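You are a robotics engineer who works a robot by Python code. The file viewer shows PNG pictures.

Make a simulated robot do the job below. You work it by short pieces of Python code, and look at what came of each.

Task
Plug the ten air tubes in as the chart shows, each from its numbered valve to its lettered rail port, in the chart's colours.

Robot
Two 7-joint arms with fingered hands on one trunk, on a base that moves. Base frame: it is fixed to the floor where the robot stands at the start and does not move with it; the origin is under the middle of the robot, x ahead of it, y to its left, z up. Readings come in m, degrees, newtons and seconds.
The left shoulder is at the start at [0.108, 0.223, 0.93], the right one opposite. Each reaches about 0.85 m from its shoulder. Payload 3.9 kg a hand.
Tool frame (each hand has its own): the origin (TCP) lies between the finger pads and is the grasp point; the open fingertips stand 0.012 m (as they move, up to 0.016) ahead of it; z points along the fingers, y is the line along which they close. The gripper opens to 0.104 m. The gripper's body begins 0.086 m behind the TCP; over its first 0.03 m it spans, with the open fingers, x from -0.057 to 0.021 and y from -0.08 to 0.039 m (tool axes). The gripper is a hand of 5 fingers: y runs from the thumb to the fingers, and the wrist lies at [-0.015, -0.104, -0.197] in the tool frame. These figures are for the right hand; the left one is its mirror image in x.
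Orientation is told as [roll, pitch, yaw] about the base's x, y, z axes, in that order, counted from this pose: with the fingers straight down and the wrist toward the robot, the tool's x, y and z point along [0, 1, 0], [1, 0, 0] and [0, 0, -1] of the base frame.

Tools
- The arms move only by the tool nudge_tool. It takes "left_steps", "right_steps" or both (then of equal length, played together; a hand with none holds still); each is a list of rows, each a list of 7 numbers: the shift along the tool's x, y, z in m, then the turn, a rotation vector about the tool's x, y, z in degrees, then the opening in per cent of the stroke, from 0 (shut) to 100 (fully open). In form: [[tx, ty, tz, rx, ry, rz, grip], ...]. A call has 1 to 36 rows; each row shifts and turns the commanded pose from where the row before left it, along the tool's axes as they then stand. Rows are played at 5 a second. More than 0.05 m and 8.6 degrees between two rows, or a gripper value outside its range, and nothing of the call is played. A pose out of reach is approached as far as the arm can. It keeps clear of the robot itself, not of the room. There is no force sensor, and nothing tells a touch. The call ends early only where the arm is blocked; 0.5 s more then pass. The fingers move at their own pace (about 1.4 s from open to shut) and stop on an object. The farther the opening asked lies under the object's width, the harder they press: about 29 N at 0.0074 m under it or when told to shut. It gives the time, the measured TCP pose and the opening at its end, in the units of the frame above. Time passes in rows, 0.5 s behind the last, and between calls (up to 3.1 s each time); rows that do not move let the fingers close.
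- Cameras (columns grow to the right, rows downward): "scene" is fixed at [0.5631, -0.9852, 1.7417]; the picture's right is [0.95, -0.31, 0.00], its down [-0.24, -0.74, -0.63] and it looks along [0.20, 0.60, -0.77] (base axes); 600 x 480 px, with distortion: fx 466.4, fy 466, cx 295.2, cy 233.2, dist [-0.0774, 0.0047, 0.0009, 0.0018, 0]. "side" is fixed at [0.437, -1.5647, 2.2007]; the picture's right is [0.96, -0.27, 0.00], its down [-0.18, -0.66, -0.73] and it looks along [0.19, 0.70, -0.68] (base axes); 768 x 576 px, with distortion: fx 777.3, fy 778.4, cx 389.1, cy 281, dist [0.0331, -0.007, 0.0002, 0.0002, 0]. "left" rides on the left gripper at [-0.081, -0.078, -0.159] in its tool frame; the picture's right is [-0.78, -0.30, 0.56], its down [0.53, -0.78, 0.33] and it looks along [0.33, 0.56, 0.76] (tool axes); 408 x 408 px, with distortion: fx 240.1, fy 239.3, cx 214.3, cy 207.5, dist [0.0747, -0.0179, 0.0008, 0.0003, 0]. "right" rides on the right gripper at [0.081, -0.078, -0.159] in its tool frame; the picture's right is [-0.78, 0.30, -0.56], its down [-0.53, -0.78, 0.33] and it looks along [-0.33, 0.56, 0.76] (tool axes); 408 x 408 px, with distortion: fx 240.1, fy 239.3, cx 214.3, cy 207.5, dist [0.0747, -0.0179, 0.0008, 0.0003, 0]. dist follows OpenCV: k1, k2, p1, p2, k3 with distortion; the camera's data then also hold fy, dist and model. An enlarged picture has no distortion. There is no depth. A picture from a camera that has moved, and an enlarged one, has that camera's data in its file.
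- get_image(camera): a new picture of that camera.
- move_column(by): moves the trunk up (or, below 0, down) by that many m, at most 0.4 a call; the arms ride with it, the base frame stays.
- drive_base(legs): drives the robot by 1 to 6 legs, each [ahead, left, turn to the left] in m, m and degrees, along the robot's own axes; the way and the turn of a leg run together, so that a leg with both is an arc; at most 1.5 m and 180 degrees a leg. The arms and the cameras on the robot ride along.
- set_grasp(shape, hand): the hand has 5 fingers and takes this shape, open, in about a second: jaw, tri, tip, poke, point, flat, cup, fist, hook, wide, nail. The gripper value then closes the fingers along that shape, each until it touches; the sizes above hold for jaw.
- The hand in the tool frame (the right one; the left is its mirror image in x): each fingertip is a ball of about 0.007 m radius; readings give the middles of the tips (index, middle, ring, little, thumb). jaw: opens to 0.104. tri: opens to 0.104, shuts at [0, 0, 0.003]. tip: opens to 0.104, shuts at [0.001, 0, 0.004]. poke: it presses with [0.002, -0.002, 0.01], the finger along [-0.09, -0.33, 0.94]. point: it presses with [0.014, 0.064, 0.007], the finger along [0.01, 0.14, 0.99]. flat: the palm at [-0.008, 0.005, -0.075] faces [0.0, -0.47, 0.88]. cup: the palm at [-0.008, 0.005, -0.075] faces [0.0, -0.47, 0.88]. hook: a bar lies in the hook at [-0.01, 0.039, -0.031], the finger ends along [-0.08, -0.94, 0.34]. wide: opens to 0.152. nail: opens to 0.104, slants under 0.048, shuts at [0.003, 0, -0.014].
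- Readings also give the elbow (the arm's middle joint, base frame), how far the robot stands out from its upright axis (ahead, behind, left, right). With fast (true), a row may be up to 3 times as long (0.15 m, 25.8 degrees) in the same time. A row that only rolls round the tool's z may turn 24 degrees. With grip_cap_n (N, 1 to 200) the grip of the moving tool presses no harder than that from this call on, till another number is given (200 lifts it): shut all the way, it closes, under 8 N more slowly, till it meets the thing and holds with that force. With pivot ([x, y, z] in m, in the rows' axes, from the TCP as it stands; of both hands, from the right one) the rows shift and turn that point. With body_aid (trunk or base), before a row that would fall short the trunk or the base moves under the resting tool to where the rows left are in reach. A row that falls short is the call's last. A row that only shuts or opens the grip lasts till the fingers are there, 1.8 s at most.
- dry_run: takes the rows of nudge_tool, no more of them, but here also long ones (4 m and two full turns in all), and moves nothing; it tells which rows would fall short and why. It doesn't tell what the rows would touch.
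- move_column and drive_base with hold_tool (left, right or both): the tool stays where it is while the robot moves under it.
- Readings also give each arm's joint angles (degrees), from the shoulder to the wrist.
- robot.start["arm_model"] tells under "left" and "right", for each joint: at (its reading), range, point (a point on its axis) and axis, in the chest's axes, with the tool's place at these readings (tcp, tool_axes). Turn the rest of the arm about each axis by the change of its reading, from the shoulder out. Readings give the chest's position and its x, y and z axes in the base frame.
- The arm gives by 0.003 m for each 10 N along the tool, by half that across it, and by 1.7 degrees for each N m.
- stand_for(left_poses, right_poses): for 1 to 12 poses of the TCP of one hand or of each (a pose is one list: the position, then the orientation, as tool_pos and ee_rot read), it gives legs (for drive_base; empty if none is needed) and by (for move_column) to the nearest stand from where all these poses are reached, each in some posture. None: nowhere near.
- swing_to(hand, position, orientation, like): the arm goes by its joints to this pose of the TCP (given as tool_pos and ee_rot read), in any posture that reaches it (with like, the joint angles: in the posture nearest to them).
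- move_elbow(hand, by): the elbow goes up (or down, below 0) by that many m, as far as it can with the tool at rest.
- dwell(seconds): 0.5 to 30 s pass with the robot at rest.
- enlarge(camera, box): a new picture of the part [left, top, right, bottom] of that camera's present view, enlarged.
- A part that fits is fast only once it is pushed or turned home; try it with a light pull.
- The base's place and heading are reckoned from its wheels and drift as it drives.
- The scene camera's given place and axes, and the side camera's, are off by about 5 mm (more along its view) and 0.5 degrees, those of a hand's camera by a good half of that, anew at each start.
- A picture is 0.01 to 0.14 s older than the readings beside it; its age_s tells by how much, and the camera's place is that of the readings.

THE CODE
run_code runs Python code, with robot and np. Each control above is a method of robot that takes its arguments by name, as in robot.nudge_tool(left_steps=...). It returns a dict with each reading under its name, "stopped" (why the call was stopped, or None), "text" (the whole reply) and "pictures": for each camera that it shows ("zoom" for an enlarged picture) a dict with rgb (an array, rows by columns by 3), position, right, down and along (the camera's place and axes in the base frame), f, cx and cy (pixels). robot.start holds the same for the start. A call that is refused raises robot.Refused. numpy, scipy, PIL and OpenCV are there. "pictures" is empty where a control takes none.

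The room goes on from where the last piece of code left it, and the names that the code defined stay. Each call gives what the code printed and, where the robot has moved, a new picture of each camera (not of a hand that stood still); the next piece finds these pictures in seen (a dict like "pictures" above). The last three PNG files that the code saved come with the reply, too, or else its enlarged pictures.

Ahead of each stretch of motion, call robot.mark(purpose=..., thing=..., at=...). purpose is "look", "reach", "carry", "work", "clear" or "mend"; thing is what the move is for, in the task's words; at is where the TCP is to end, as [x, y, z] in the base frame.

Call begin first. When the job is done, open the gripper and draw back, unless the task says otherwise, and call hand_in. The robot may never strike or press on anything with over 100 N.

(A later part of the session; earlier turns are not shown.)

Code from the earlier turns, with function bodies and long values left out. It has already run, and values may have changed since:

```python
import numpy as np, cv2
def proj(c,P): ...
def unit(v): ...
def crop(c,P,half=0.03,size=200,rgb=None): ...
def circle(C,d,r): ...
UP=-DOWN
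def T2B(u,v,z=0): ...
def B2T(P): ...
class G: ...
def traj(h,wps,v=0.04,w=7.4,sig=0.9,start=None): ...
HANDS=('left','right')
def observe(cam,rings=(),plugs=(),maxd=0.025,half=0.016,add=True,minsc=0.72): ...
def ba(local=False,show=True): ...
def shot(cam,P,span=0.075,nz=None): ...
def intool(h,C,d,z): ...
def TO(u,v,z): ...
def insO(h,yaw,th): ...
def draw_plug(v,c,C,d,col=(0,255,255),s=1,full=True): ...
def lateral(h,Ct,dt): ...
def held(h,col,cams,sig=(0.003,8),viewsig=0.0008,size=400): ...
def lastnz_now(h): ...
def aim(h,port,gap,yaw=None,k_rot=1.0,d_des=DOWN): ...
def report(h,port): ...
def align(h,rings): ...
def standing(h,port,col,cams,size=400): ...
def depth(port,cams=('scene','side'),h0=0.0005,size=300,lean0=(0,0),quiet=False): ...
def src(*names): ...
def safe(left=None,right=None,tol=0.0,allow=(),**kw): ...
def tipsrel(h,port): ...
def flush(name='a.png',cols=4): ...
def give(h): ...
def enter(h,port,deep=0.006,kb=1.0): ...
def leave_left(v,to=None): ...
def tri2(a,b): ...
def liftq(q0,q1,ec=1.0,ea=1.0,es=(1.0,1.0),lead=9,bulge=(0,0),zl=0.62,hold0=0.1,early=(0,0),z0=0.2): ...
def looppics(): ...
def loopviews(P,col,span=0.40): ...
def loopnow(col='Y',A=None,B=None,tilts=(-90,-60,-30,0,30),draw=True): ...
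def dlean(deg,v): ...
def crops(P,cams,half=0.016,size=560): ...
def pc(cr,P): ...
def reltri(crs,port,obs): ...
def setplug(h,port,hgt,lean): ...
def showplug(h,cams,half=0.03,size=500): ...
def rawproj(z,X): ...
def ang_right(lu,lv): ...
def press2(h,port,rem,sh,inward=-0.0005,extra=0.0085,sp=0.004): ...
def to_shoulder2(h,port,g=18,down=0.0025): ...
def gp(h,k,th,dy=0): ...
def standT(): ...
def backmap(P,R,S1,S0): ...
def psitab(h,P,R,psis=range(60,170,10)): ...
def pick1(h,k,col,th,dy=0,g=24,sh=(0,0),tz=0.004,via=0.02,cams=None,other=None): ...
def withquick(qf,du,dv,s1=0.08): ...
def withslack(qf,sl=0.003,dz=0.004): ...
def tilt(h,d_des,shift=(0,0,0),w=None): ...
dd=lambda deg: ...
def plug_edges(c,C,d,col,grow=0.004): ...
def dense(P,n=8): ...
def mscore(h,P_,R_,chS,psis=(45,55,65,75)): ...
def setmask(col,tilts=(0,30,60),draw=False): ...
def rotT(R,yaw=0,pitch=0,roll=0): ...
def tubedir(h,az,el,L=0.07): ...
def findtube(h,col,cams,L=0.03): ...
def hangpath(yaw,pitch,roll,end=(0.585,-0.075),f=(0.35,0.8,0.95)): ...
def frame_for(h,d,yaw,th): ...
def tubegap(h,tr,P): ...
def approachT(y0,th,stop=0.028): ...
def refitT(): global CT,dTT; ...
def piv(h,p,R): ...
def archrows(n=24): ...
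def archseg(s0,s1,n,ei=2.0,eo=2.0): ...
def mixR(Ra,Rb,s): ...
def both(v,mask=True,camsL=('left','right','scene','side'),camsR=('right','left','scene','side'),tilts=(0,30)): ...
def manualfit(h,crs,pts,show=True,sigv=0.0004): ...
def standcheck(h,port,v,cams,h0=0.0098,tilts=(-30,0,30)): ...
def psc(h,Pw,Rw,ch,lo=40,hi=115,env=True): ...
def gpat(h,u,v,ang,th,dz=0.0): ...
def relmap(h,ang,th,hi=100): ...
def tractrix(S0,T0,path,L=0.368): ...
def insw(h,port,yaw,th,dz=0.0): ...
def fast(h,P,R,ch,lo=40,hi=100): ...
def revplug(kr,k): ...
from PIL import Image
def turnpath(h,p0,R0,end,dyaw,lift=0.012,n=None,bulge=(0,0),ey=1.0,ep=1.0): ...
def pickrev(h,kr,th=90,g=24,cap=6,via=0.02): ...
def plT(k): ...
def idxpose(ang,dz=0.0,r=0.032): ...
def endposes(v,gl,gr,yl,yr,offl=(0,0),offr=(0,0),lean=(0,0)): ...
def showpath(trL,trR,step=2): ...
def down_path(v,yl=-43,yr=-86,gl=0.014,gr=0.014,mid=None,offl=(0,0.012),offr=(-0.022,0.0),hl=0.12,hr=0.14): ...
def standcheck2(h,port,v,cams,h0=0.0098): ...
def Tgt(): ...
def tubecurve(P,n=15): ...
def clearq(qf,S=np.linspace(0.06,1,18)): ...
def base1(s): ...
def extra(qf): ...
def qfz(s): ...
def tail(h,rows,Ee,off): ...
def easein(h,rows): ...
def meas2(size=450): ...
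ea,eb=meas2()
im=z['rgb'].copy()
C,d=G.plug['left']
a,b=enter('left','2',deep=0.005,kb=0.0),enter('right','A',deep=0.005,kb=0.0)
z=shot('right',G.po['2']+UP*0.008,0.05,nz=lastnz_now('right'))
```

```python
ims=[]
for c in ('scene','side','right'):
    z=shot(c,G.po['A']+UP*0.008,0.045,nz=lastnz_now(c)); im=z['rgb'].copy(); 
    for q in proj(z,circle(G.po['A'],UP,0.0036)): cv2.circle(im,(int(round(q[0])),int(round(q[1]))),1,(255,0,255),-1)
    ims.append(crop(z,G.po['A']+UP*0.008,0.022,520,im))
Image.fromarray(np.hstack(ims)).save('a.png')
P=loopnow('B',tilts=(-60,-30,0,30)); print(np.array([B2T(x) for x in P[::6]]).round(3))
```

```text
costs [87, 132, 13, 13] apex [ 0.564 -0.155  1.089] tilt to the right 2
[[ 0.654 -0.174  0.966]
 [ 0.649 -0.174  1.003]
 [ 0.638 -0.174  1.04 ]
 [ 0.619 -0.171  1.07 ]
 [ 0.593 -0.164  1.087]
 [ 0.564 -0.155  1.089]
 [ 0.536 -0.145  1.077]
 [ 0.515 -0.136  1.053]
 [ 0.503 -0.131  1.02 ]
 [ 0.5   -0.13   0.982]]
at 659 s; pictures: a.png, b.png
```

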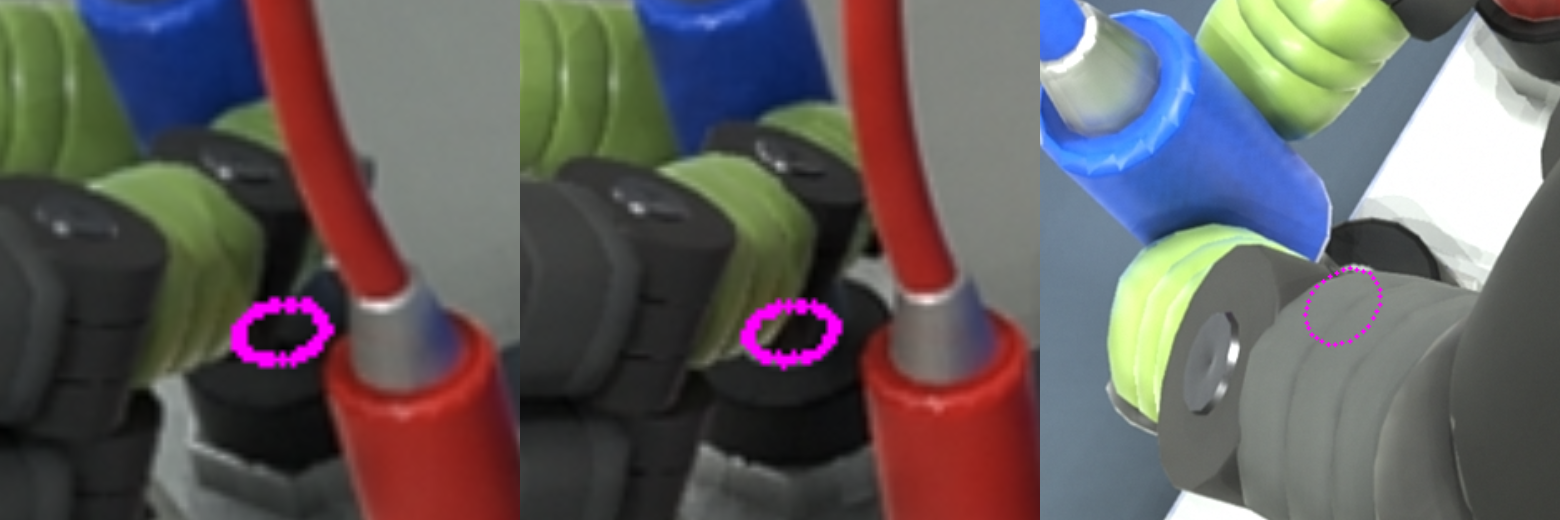

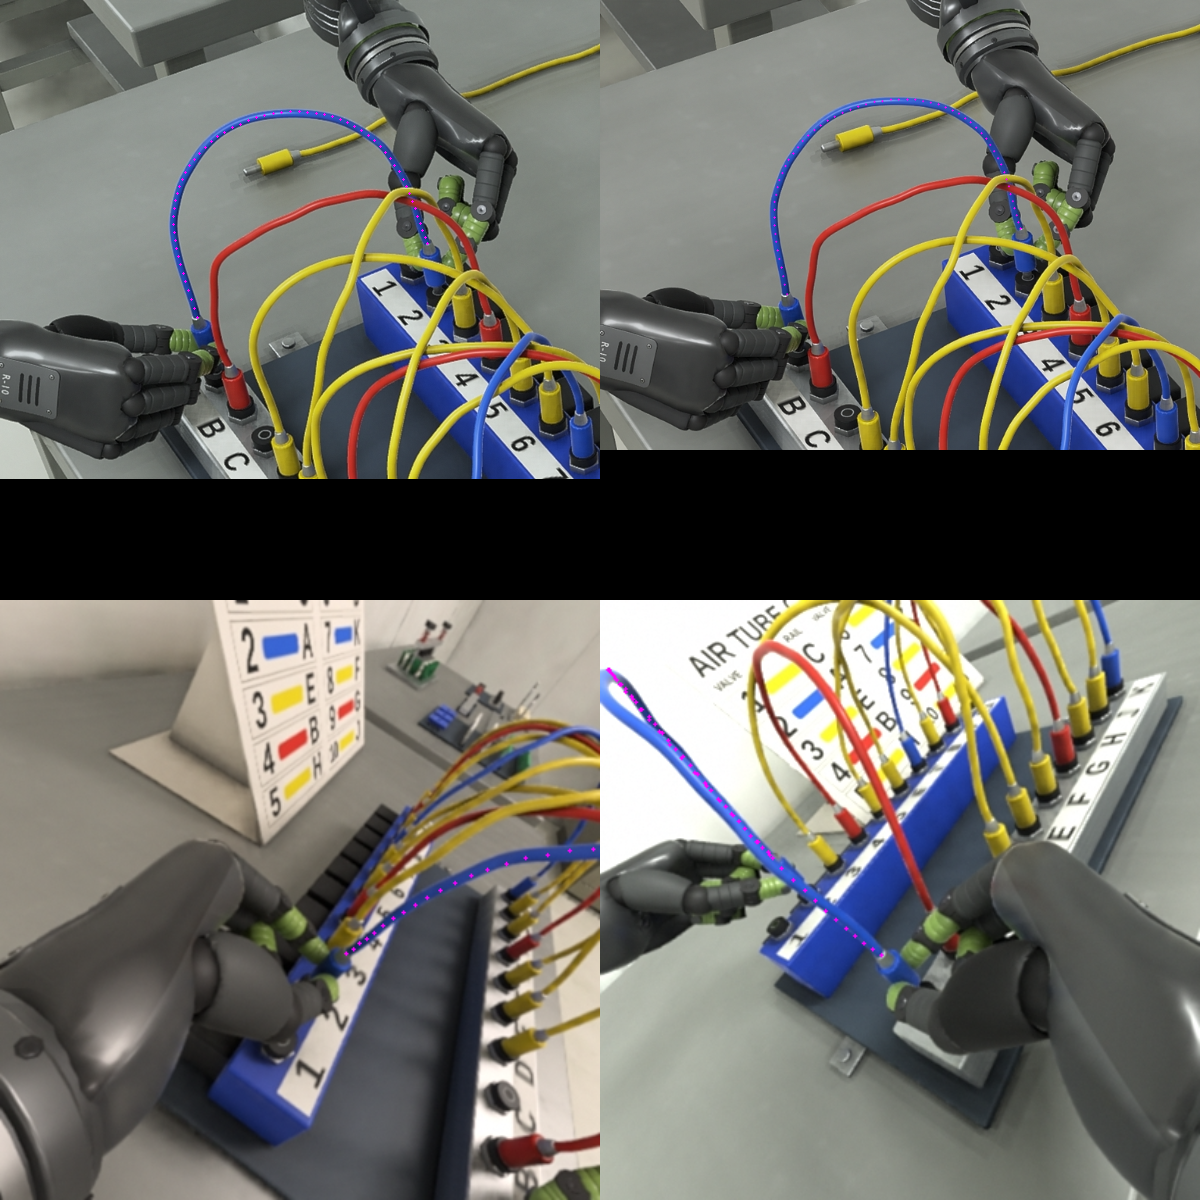

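```python
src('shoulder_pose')
G.ims=[]; r=depth('2',('left','scene','side'),h0=0.010,size=400); G.plug['left']=(r[2],r[3]); flush('a.png',3)
z=shot('left',r[2],0.07,nz=lastnz_now('left')); print(intool('left',r[2],r[3],z),G.inh['left'])
```

```text
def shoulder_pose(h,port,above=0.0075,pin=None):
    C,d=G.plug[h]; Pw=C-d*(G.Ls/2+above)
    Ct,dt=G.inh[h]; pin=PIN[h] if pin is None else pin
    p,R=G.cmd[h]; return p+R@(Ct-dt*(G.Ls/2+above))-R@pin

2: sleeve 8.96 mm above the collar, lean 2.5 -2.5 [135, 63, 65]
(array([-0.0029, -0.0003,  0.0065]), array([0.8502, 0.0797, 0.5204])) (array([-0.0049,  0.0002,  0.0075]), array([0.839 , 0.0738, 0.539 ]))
at 659 s; pictures: a.png
```

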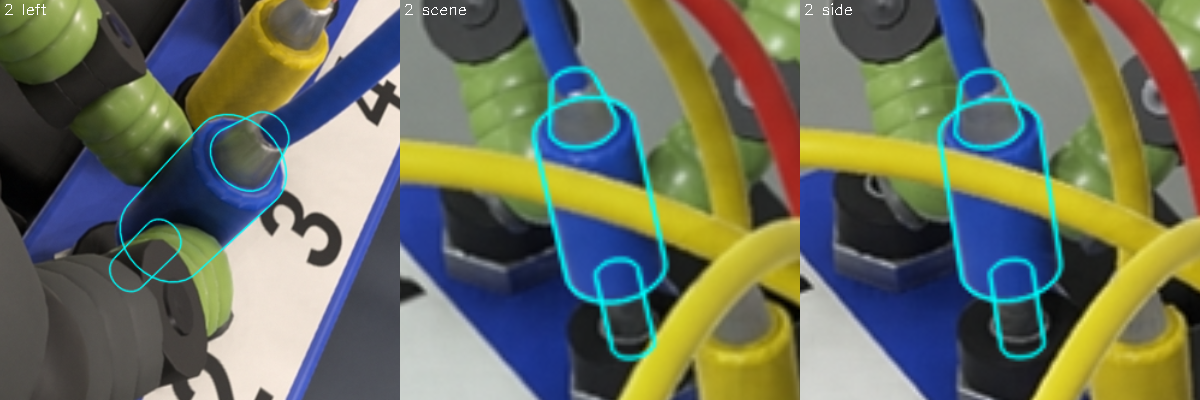

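```python
G.inh['left']=(np.array([-0.0042,0.0,0.007]),unit(np.array([0.845,0.075,0.53])))
tr=to_shoulder2('left','2',g=20,down=0.001)
robot.mark(purpose='work',thing='blue tube into valve 2',at=[float(x) for x in tr[-1][0]])
safe(left=tr,allow=('ports','arches'),grip_cap_n=5)
G.ims=[]; G.tubemask=None
for k in HANDS: observe(k,rings=['1','C'],half=0.006)
ba(local=True,show=False); G.ims=[]
r=depth('2',('left','scene','side'),h0=0.0098,size=450); G.plug['left']=(r[2],r[3])
standing('left','2','B',('left','scene','side'),size=450); print(G.inh['left']); tipsrel('left','2'); flush('a.png',3)
z=shot('right',G.po['2']+UP*0.02,0.06,nz=lastnz_now('right')); im=z['rgb'].copy(); draw_plug(im,z,r[2],r[3]); Image.fromarray(im).resize((600,600)).save('b.png')
```

```text
check(9 rows): clear
arms: clear | left end q [ 45  67 -62  86 141 -35  -9] elb [0.54 0.26 1.15]
left T [ 0.6581 -0.1552  0.9673] err mm [-0.7  2.9 -0. ] deg 0.46 open 0.0224 q [ 42  67 -59  86 141 -34  -9] elb [0.53 0.28 1.14]
left C(-0.8,-0.3)
right 1(1.7,0.6)
2: sleeve 10.75 mm above the collar, lean 1.7 -1.1 [164, 55, 57]
  left -> 2: tip off (u,v) -1.56 -4.18, height -0.44 mm; lean -1.6 -8.4 deg
  plug against the tips: outward -4.2, along -2.2, across -0.7 mm
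   [167, 65, 68] [[0.3, 0.5], [0.2, -0.2], [0.3, -0.2]]
(array([0.0149, 0.0014, 0.0108]), array([0.7771, 0.0985, 0.6216]))
  tips rel port: index [ 10.  -14.2  42.5] thumb [-14.8  11.3  41.5] mid [-2.4 -1.5 42. ] tcp [-0.1  1.2 43.4]
at 662 s; pictures: scene, left, side, a.png, b.png
```

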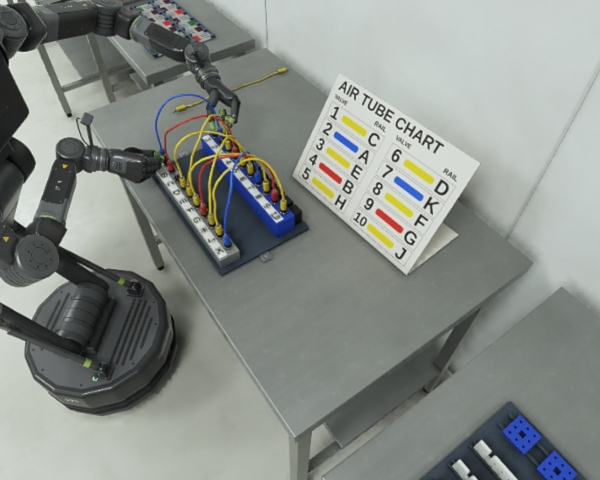

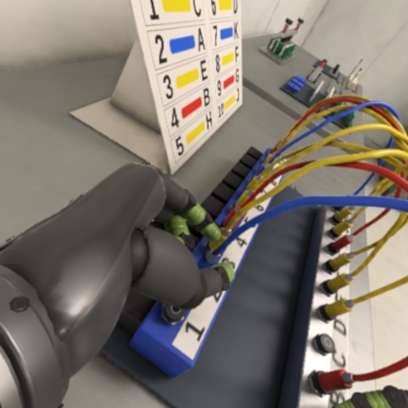

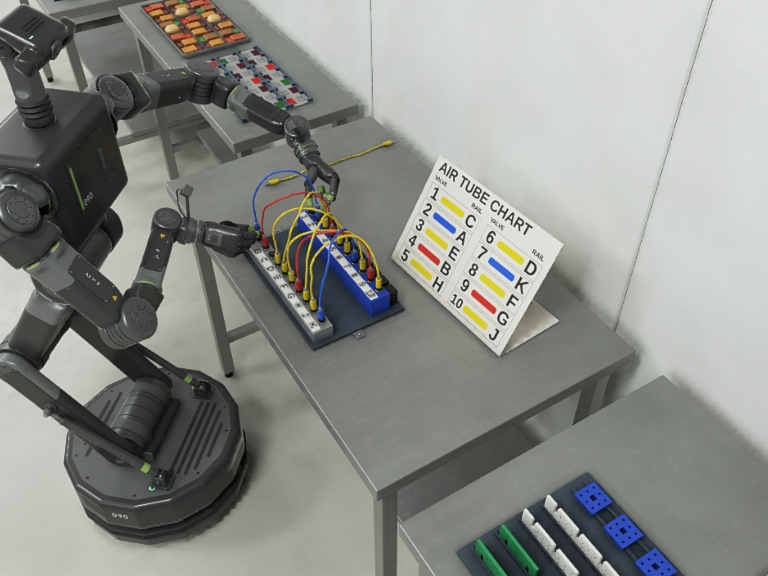

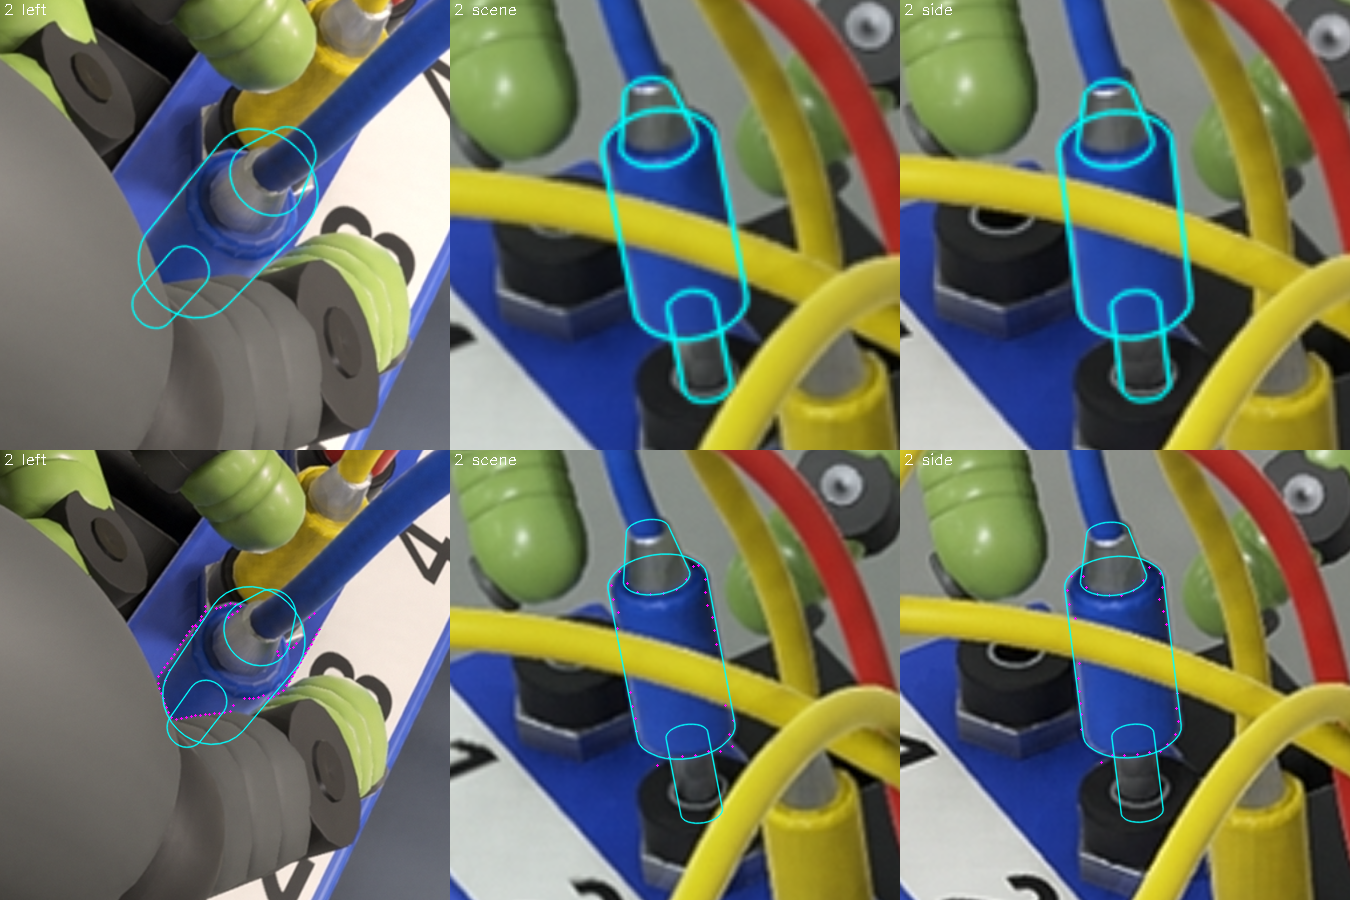

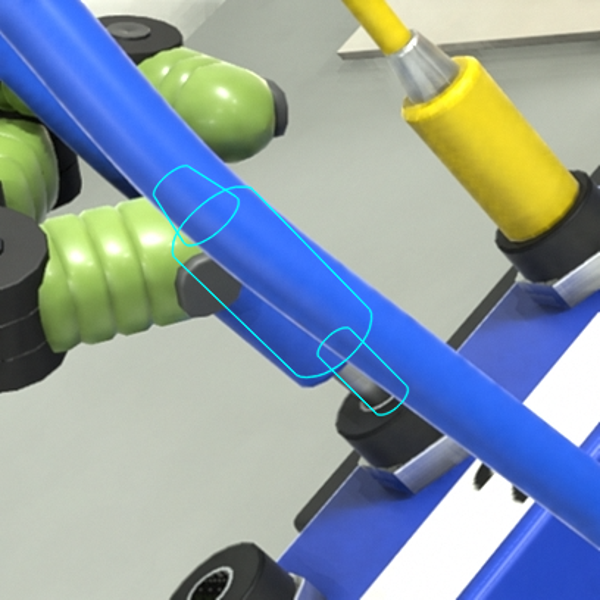

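```python
def cand(port,h_,lu,lv):
    d=unit(T2B(np.radians(lu),np.radians(lv),-1)); return G.po[port]-d*(h_/1000+G.Ls/2),d
def overl(port,cands,cams,size=450,half=0.024):
    C0=cand(port,*cands[0])[0]; zs=[shot(c,C0,0.07,nz=lastnz_now(c)) for c in cams]; G.ims=[]
    for cd in cands:
        for z in zs:
            if z is None: continue
            im=z['rgb'].copy(); draw_plug(im,z,*cand(port,*cd)); im=crop(z,C0-UP*0.002,half,size,im); cv2.putText(im,str(cd),(3,14),0,0.5,(255,255,255)); G.ims.append(im)
    flush('a.png',len([z for z in zs if z is not None]))
overl('2',[(10,-1,-7),(9.5,-2,-9)],('left','right','side'))
```

```text
at 662 s; pictures: a.png
```

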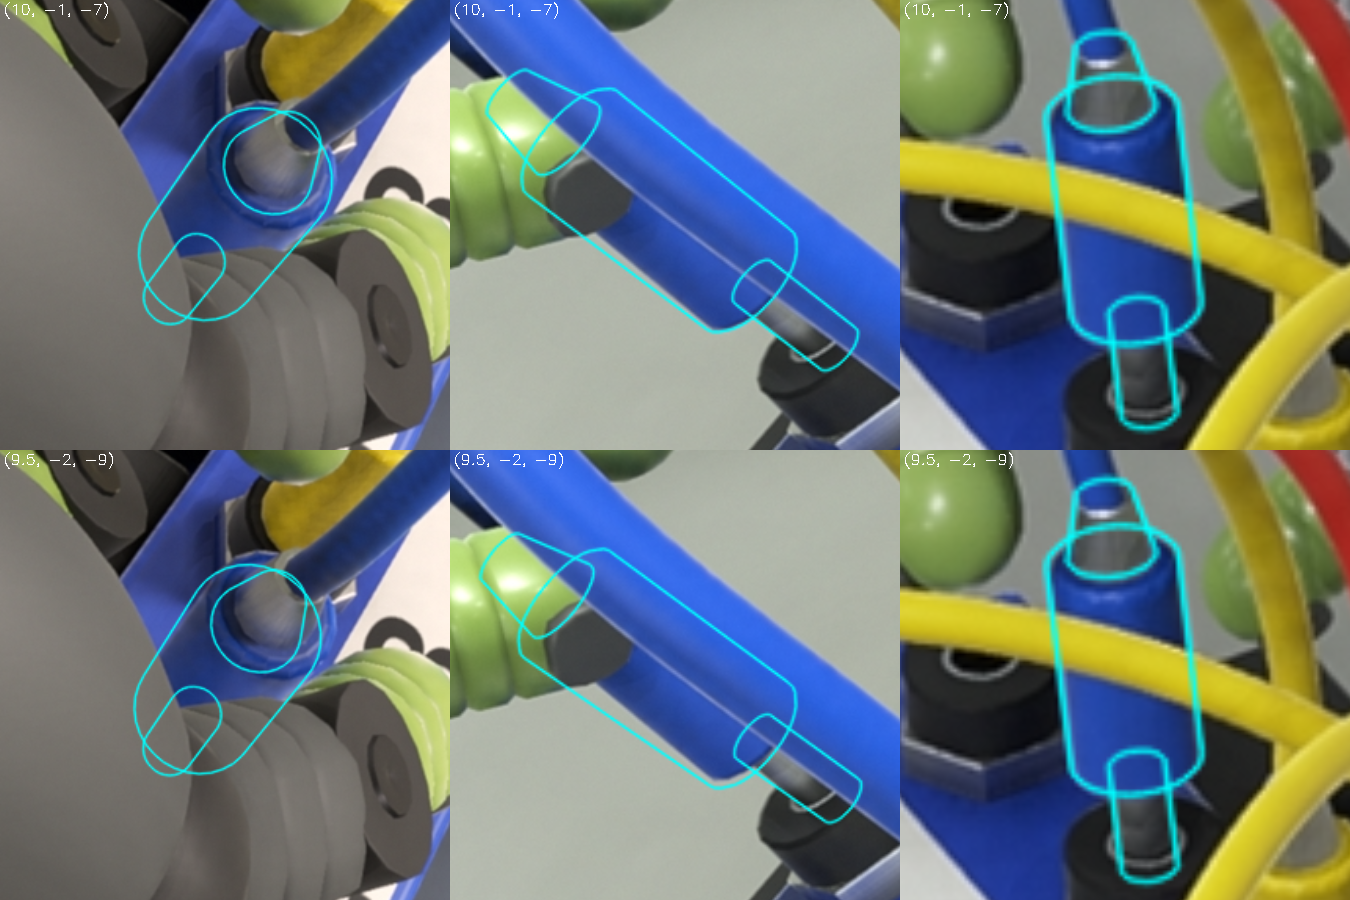

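```python
C,d=cand('2',9.9,-0.8,-6.3); G.plug['left']=(C,d)
z=shot('left',C,0.07,nz=lastnz_now('left')); G.inh['left']=intool('left',C,d,z); print(G.inh['left'])
tr=press2('left','2',0.0099,(-0.0002,-0.0030),inward=-0.0004,extra=0.009)
robot.mark(purpose='work',thing='blue tube into valve 2',at=[float(x) for x in tr[-1][0]])
safe(left=tr,allow=('ports','arches'),grip_cap_n=12)
G.ims=[]; align('left',['1','C']); tipsrel('left','2'); print('give',give('left')*1000)
overl('2',[(-0.8,0,0)],('left','right','side','scene'))
```

```text
(array([ 0.0184, -0.0003,  0.0099]), array([0.8007, 0.0831, 0.5933]))
check(10 rows): clear
arms: clear | left end q [ 43  65 -61  83 143 -35 -13] elb [0.54 0.25 1.14]
left T [ 0.6628 -0.1541  0.9578] err mm [0.8 2.2 7.2] deg 0.65 open 0.0 q [ 40  66 -57  84 142 -35 -12] elb [0.53 0.27 1.14]
left 1(-0.1,-1.1) C(-0.5,-1.1)
  tips rel port: index [ 6.2 -3.5 31.9] thumb [-5.2  8.7 32.3] mid [ 0.5  2.6 32.1] tcp [ 4.5  3.2 33.6]
give 7.2469230771285975
at 665 s; pictures: scene, left, side, a.png
```

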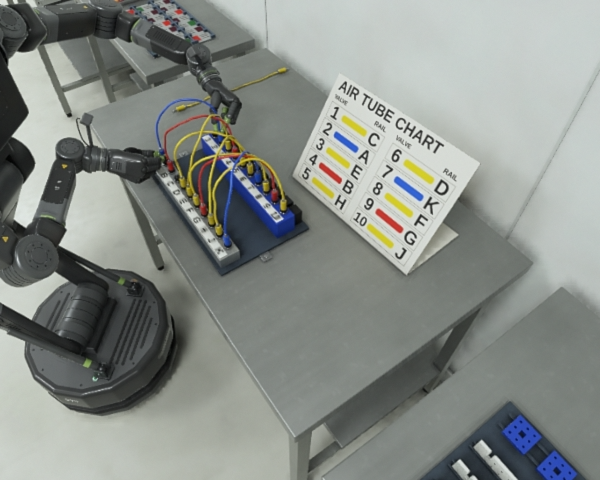

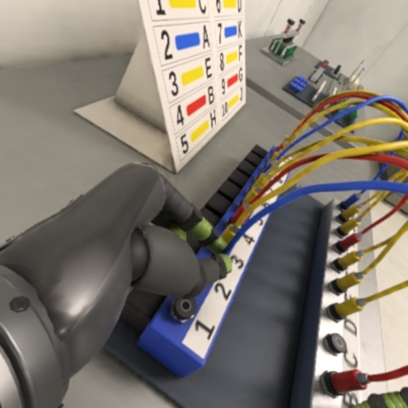

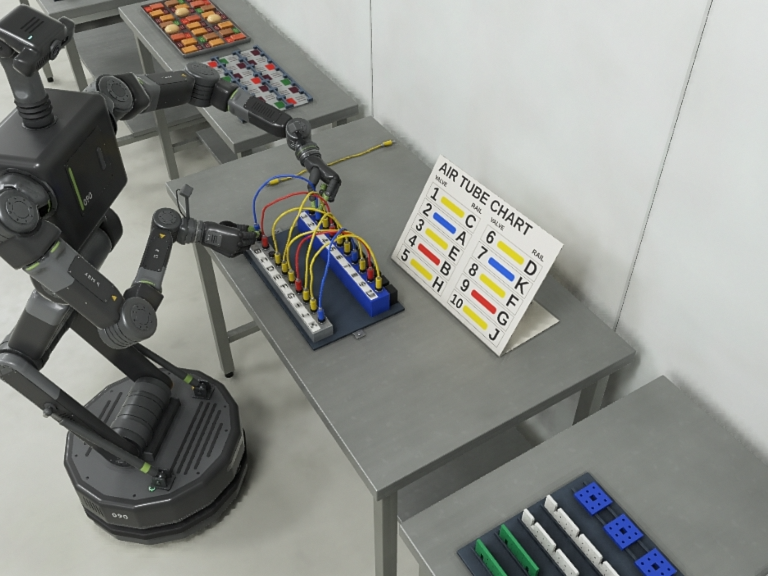

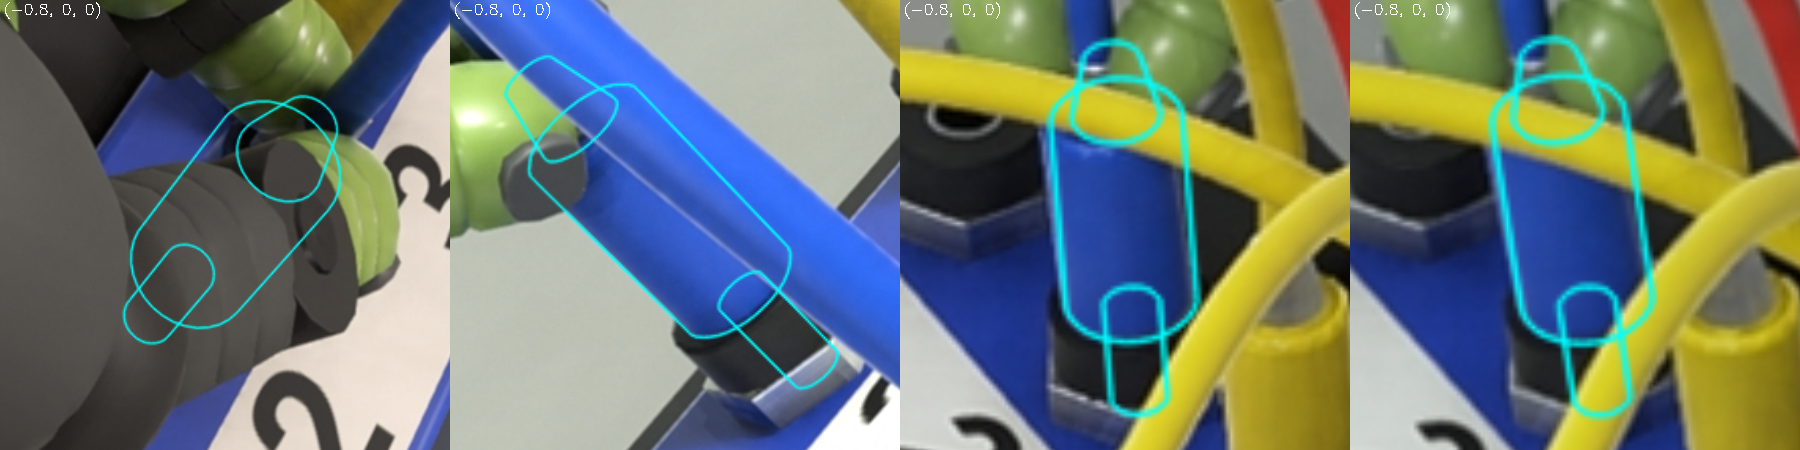

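```python
tl=leave_left('2',(TO(0.685,-0.07,0.985),insO('left',-60,52),24))
robot.mark(purpose='clear',thing='blue tube in valve 2',at=[float(x) for x in tl[-1][0]])
safe(left=tl,allow=('ports','arches'),grip_cap_n=6); G.done.add('2')
G.ims=[]
for k in HANDS: observe(k,rings=['1','C'],half=0.006)
ba(local=True,show=False); G.ims=[]
held('right','B',('right','left','side'),sig=(0.002,5),size=500); lateral('right',*G.inh['right']); report('right','A'); flush('a.png',3)
z=shot('left',G.po['A']+UP*0.008,0.05,nz=lastnz_now('left')); im=z['rgb'].copy()
for q in proj(z,circle(G.po['A'],UP,0.0036)): cv2.circle(im,(int(round(q[0])),int(round(q[1]))),1,(255,0,255),-1)
Image.fromarray(np.hstack([z['rgb'],im])).resize((1200,600)).save('b.png'); print(B2T(z['position']-G.po['A']),B2T(z['right']),B2T(z['down']))
```

```text
check(11 rows): clear
arms: clear | left end q [ 43  70 -52  71 141 -65 -25] elb [0.53 0.27 1.16]
left T [ 0.6865 -0.048   0.9855] err mm [0.9 3.8 0.5] deg 0.33 open 0.0254 q [ 42  71 -52  72 142 -64 -25] elb [0.53 0.29 1.16]
left 1(1.1,-0.6) C(0.4,-1.2)
right 1(1.7,0.6)
right in hand [ 4.7 -1.4  5.1] theta 59.5 side 1.7 dirT [ 0.104 -0.019 -0.994] sd [0.5 0.6 0.6 0.6 0.6] shift [[-0.3, 0.0], [0.4, 0.1], [0.1, 0.1]] [179, 195, 63]
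  plug against the tips: outward 3.9, along -3.1, across -1.3 mm
  right -> A: tip off (u,v) 2.38 0.20, height 1.40 mm; lean 6.0 -1.1 deg
[0.2108 0.1793 0.248 ] [-0.9374 -0.207   0.2801] [-0.3419  0.7003 -0.6266]
at 669 s; pictures: scene, left, side, a.png, b.png
```

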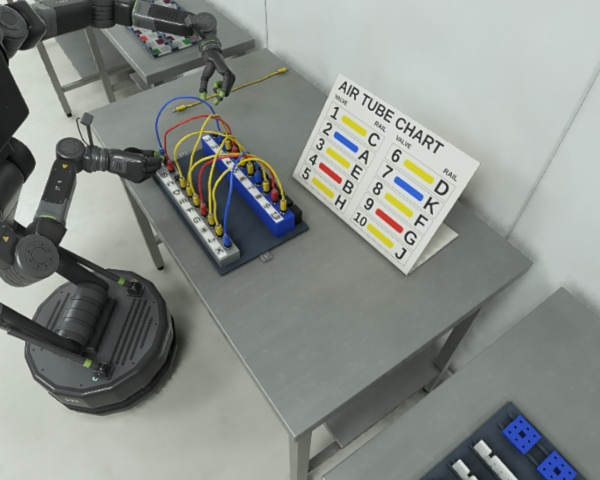

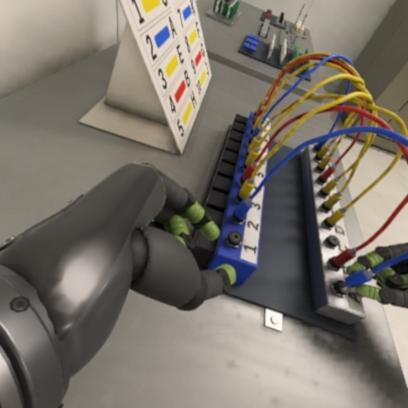

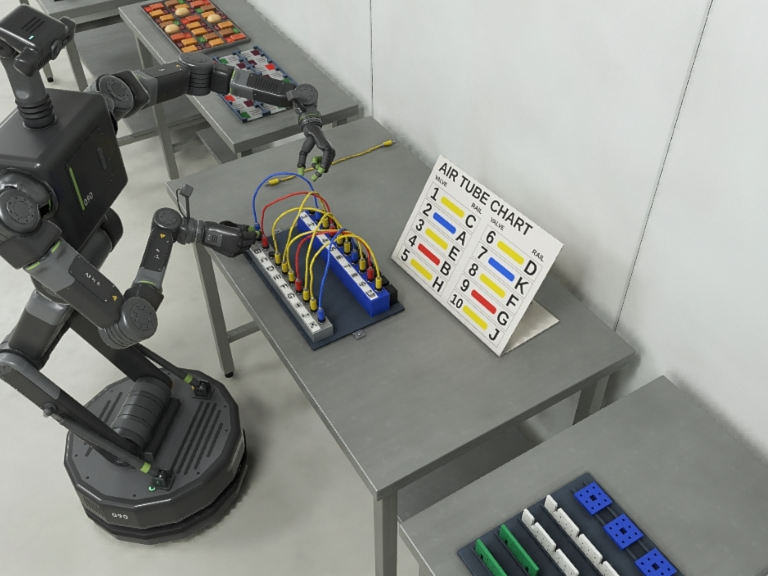

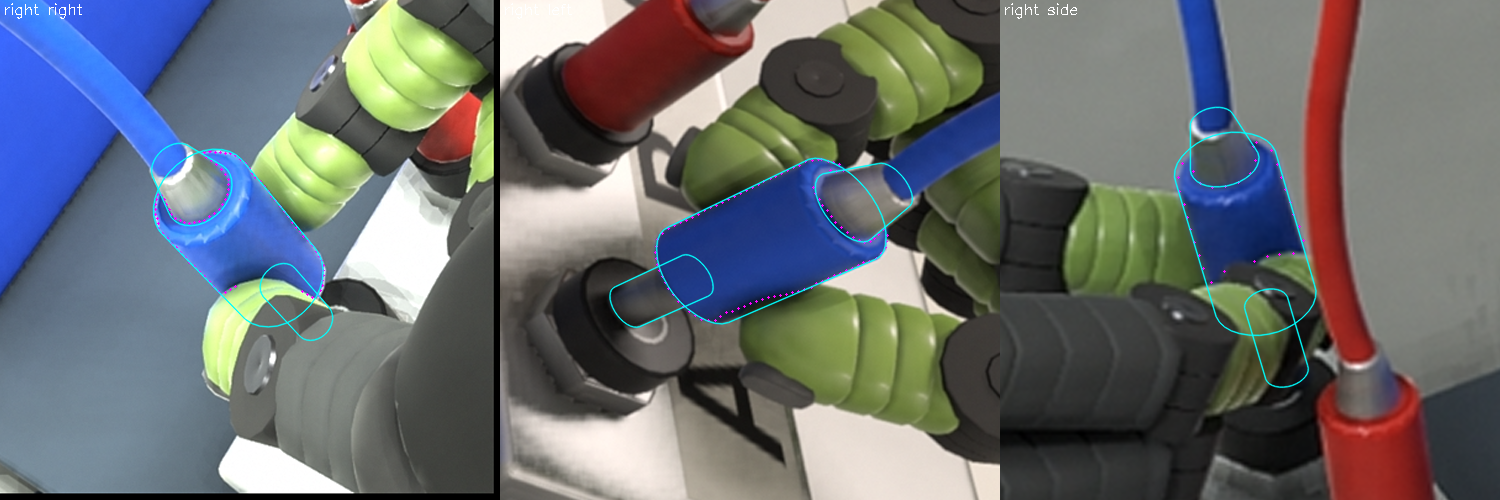

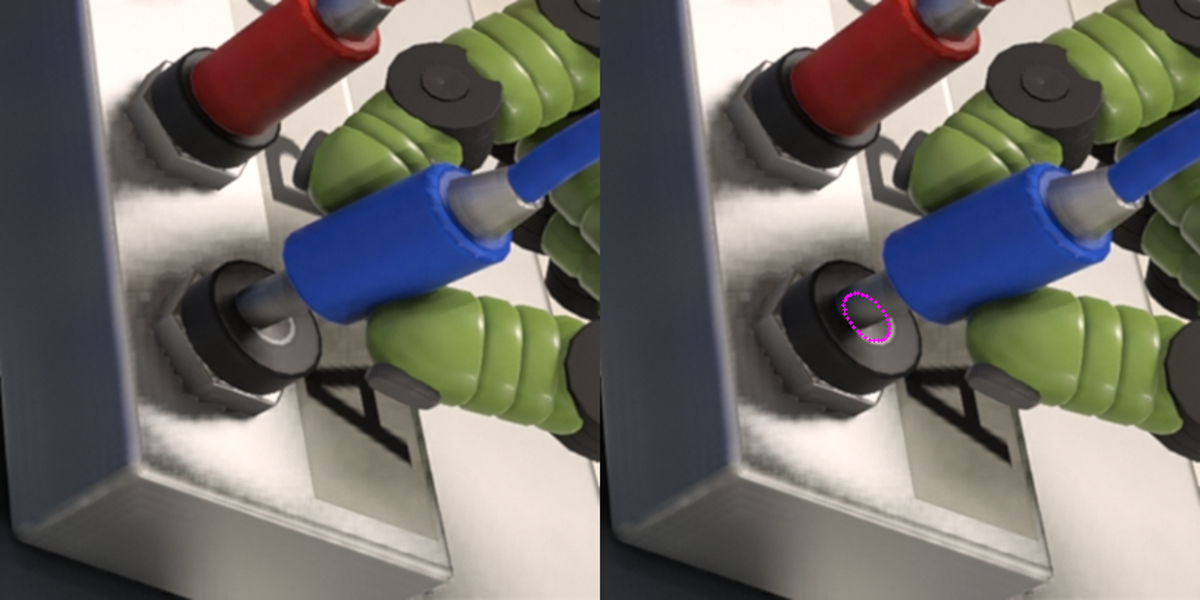

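```python
P,R=aim('right','A',0.0045); p,R0_=G.cmd['right']
tr=traj('right',[(p+UP*0.005,R0_,0,0.004),(P,R,0,0.004)],sig=0.5)
robot.mark(purpose='mend',thing='blue tube into port A',at=[float(x) for x in P])
safe(right=tr,allow=('ports','arches'),grip_cap_n=5)
G.ims=[]
for k in HANDS: observe(k,rings=['1','C'],half=0.006)
ba(local=True,show=False); G.ims=[]
held('right','B',('right','left','side'),sig=(0.002,5),size=500); lateral('right',*G.inh['right']); report('right','A'); flush('a.png',3)
```

```text
check(5 rows): right rail rpip 11.7mm@0; right ports itip 8.5mm@4; right ports idip 1.1mm@4; right arches idip 5.7mm@4
arms: clear | right end q [ 34   0 -89 103 -28 -85 147] elb [ 0.11 -0.33  0.97]
right T [ 0.4975 -0.1255  0.9271] err mm [0.  1.2 2. ] deg 0.26 open 0.0077 q [ 35   0 -90 104 -28 -87 148] elb [ 0.12 -0.33  0.97]
left 1(-1.0,-1.2) C(-1.9,-2.3)
right 1(-0.1,0.4)
right in hand [ 5.  -2.2  5.7] theta 56.9 side 4.9 dirT [ 0.057 -0.041 -0.998] sd [0.5 0.6 0.6 0.6 0.6] shift [[-0.1, 0.0], [0.5, 0.0], [0.3, 0.1]] [182, 183, 61]
  plug against the tips: outward 4.8, along -3.0, across -2.1 mm
  right -> A: tip off (u,v) 2.60 -0.30, height 1.42 mm; lean 3.2 -2.3 deg
at 670 s; pictures: scene, right, side, a.png
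```

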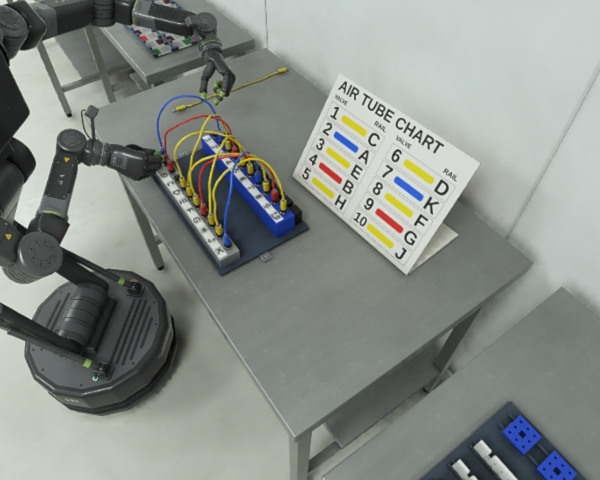

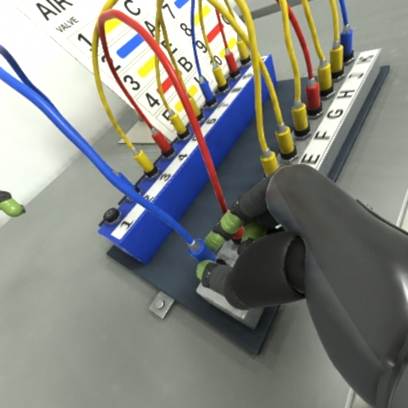

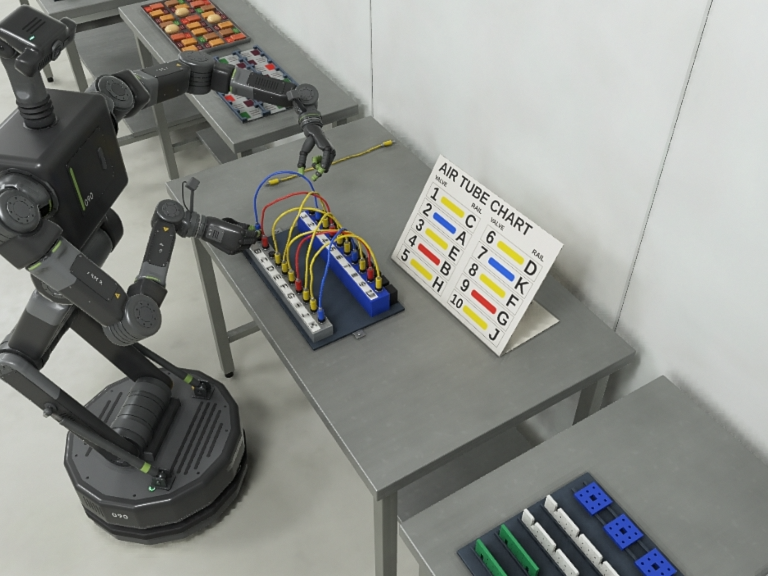

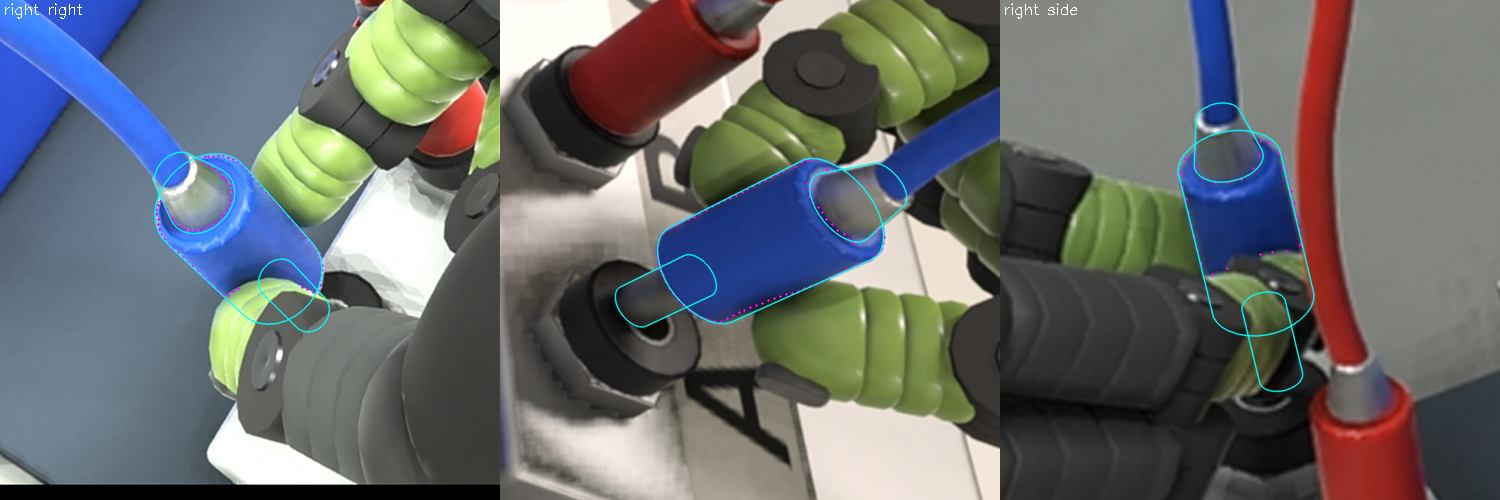

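```python
P,R=aim('right','A',0.0045,k_rot=0.7); p,R0_=G.cmd['right']
tr=[(p+UP*0.003,R0_,0),(P+UP*0.0005,R,0),(P,R,0)]
safe(right=tr,allow=('ports','arches'),grip_cap_n=5)
G.ims=[]
for k in HANDS: observe(k,rings=['1','C'],half=0.006)
ba(local=True,show=False); G.ims=[]
held('right','B',('right','left','side'),sig=(0.002,5),size=500); lateral('right',*G.inh['right']); report('right','A'); flush('a.png',3)
```

```text
check(3 rows): right ports itip 8.3mm@1; right ports idip 2.2mm@0; right arches idip 5.3mm@0
arms: clear | right end q [ 35   0 -88 105 -24 -87 146] elb [ 0.12 -0.33  0.97]
right T [ 0.4957 -0.1267  0.9299] err mm [0.  0.4 1.5] deg 0.24 open 0.0077 q [ 35   0 -88 105 -25 -88 145] elb [ 0.12 -0.33  0.97]
left 1(-0.9,-1.2) C(-1.8,-2.3)
right 1(0.5,-0.6)
right in hand [ 4.8 -1.9  6.3] theta 57.1 side 4.6 dirT [ 0.006 -0.008 -1.   ] sd [0.5 0.6 0.6 0.6 0.6] shift [[-0.3, 0.0], [0.6, 0.0], [0.2, 0.1]] [183, 178, 63]
  plug against the tips: outward 5.2, along -2.5, across -1.8 mm
  right -> A: tip off (u,v) 0.17 0.23, height 3.33 mm; lean 0.3 -0.5 deg
at 671 s; pictures: scene, side, a.png
```

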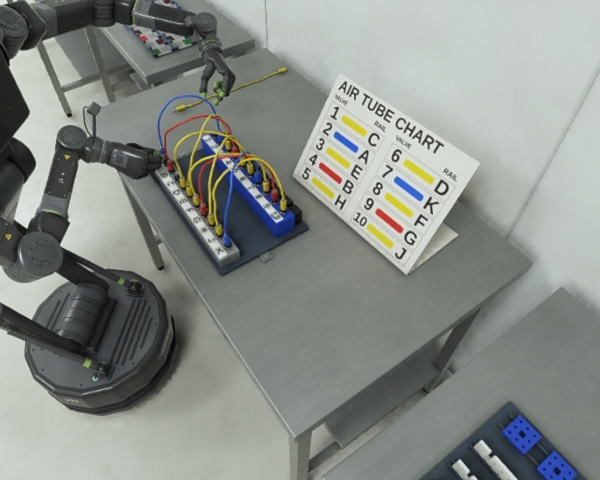

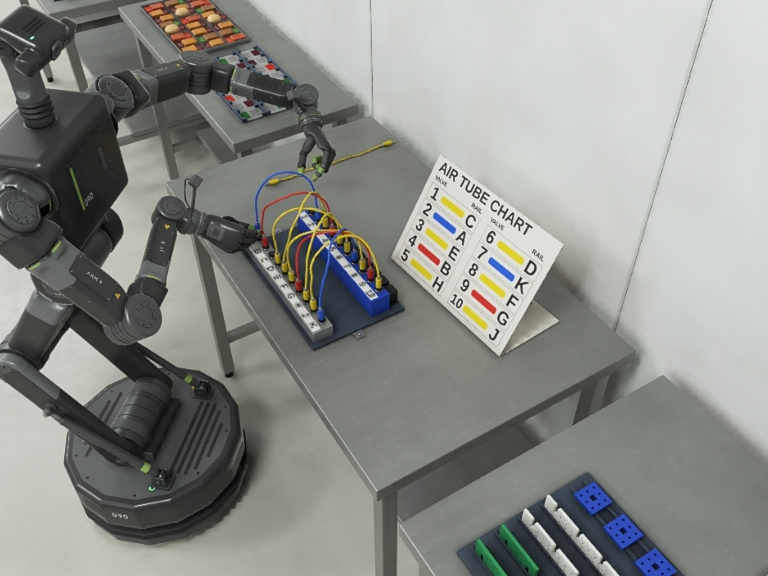

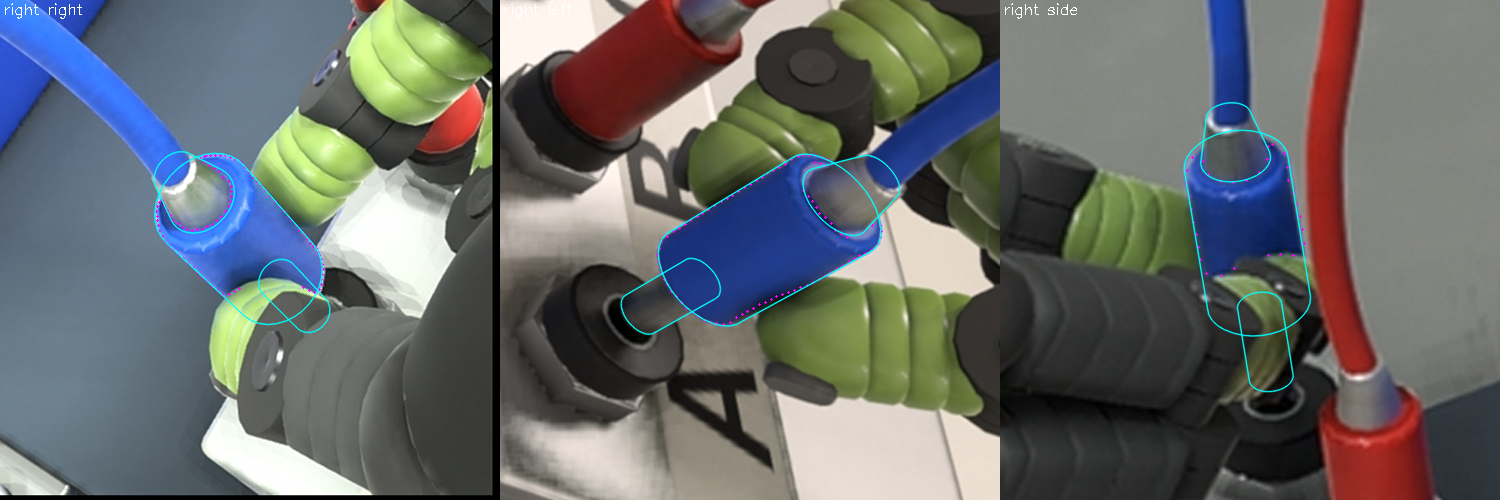

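```python
tr=enter('right','A',deep=0.0045,kb=0.0)
robot.mark(purpose='work',thing='blue tube into port A',at=[float(x) for x in tr[-1][0]])
safe(right=tr,allow=('ports','arches'),grip_cap_n=5)
G.ims=[]
for k in HANDS: observe(k,rings=['1','C'],half=0.006)
ba(local=True,show=False); G.ims=[]
held('right','B',('right','left','side'),sig=(0.002,5),size=500); lateral('right',*G.inh['right']); report('right','A'); flush('a.png',3)
```

```text
check(4 rows): right ports itip 7.9mm@1; right ports idip 0.9mm@2; right arches idip 5.6mm@0
arms: clear | right end q [ 35   1 -88 105 -24 -86 146] elb [ 0.12 -0.33  0.97]
right T [ 0.4957 -0.1263  0.9224] err mm [-0.1  1.2  1.8] deg 0.36 open 0.007 q [ 34   0 -88 105 -25 -87 146] elb [ 0.12 -0.33  0.97]
left 1(-0.9,-1.4) C(-1.8,-2.4)
right 1(0.4,0.5)
right in hand [ 6.6 -1.3  5.7] theta 56.9 side 1.4 dirT [-0.011  0.05  -0.999] sd [0.5 0.6 0.6 0.6 0.6] shift [[0.0, 0.1], [0.2, 0.3], [0.2, 0.0]] [177, 173, 66]
  plug against the tips: outward 5.0, along -3.7, across -1.2 mm
  right -> A: tip off (u,v) 0.12 0.54, height -2.42 mm; lean -0.6 2.9 deg
at 673 s; pictures: scene, right, side, a.png
```

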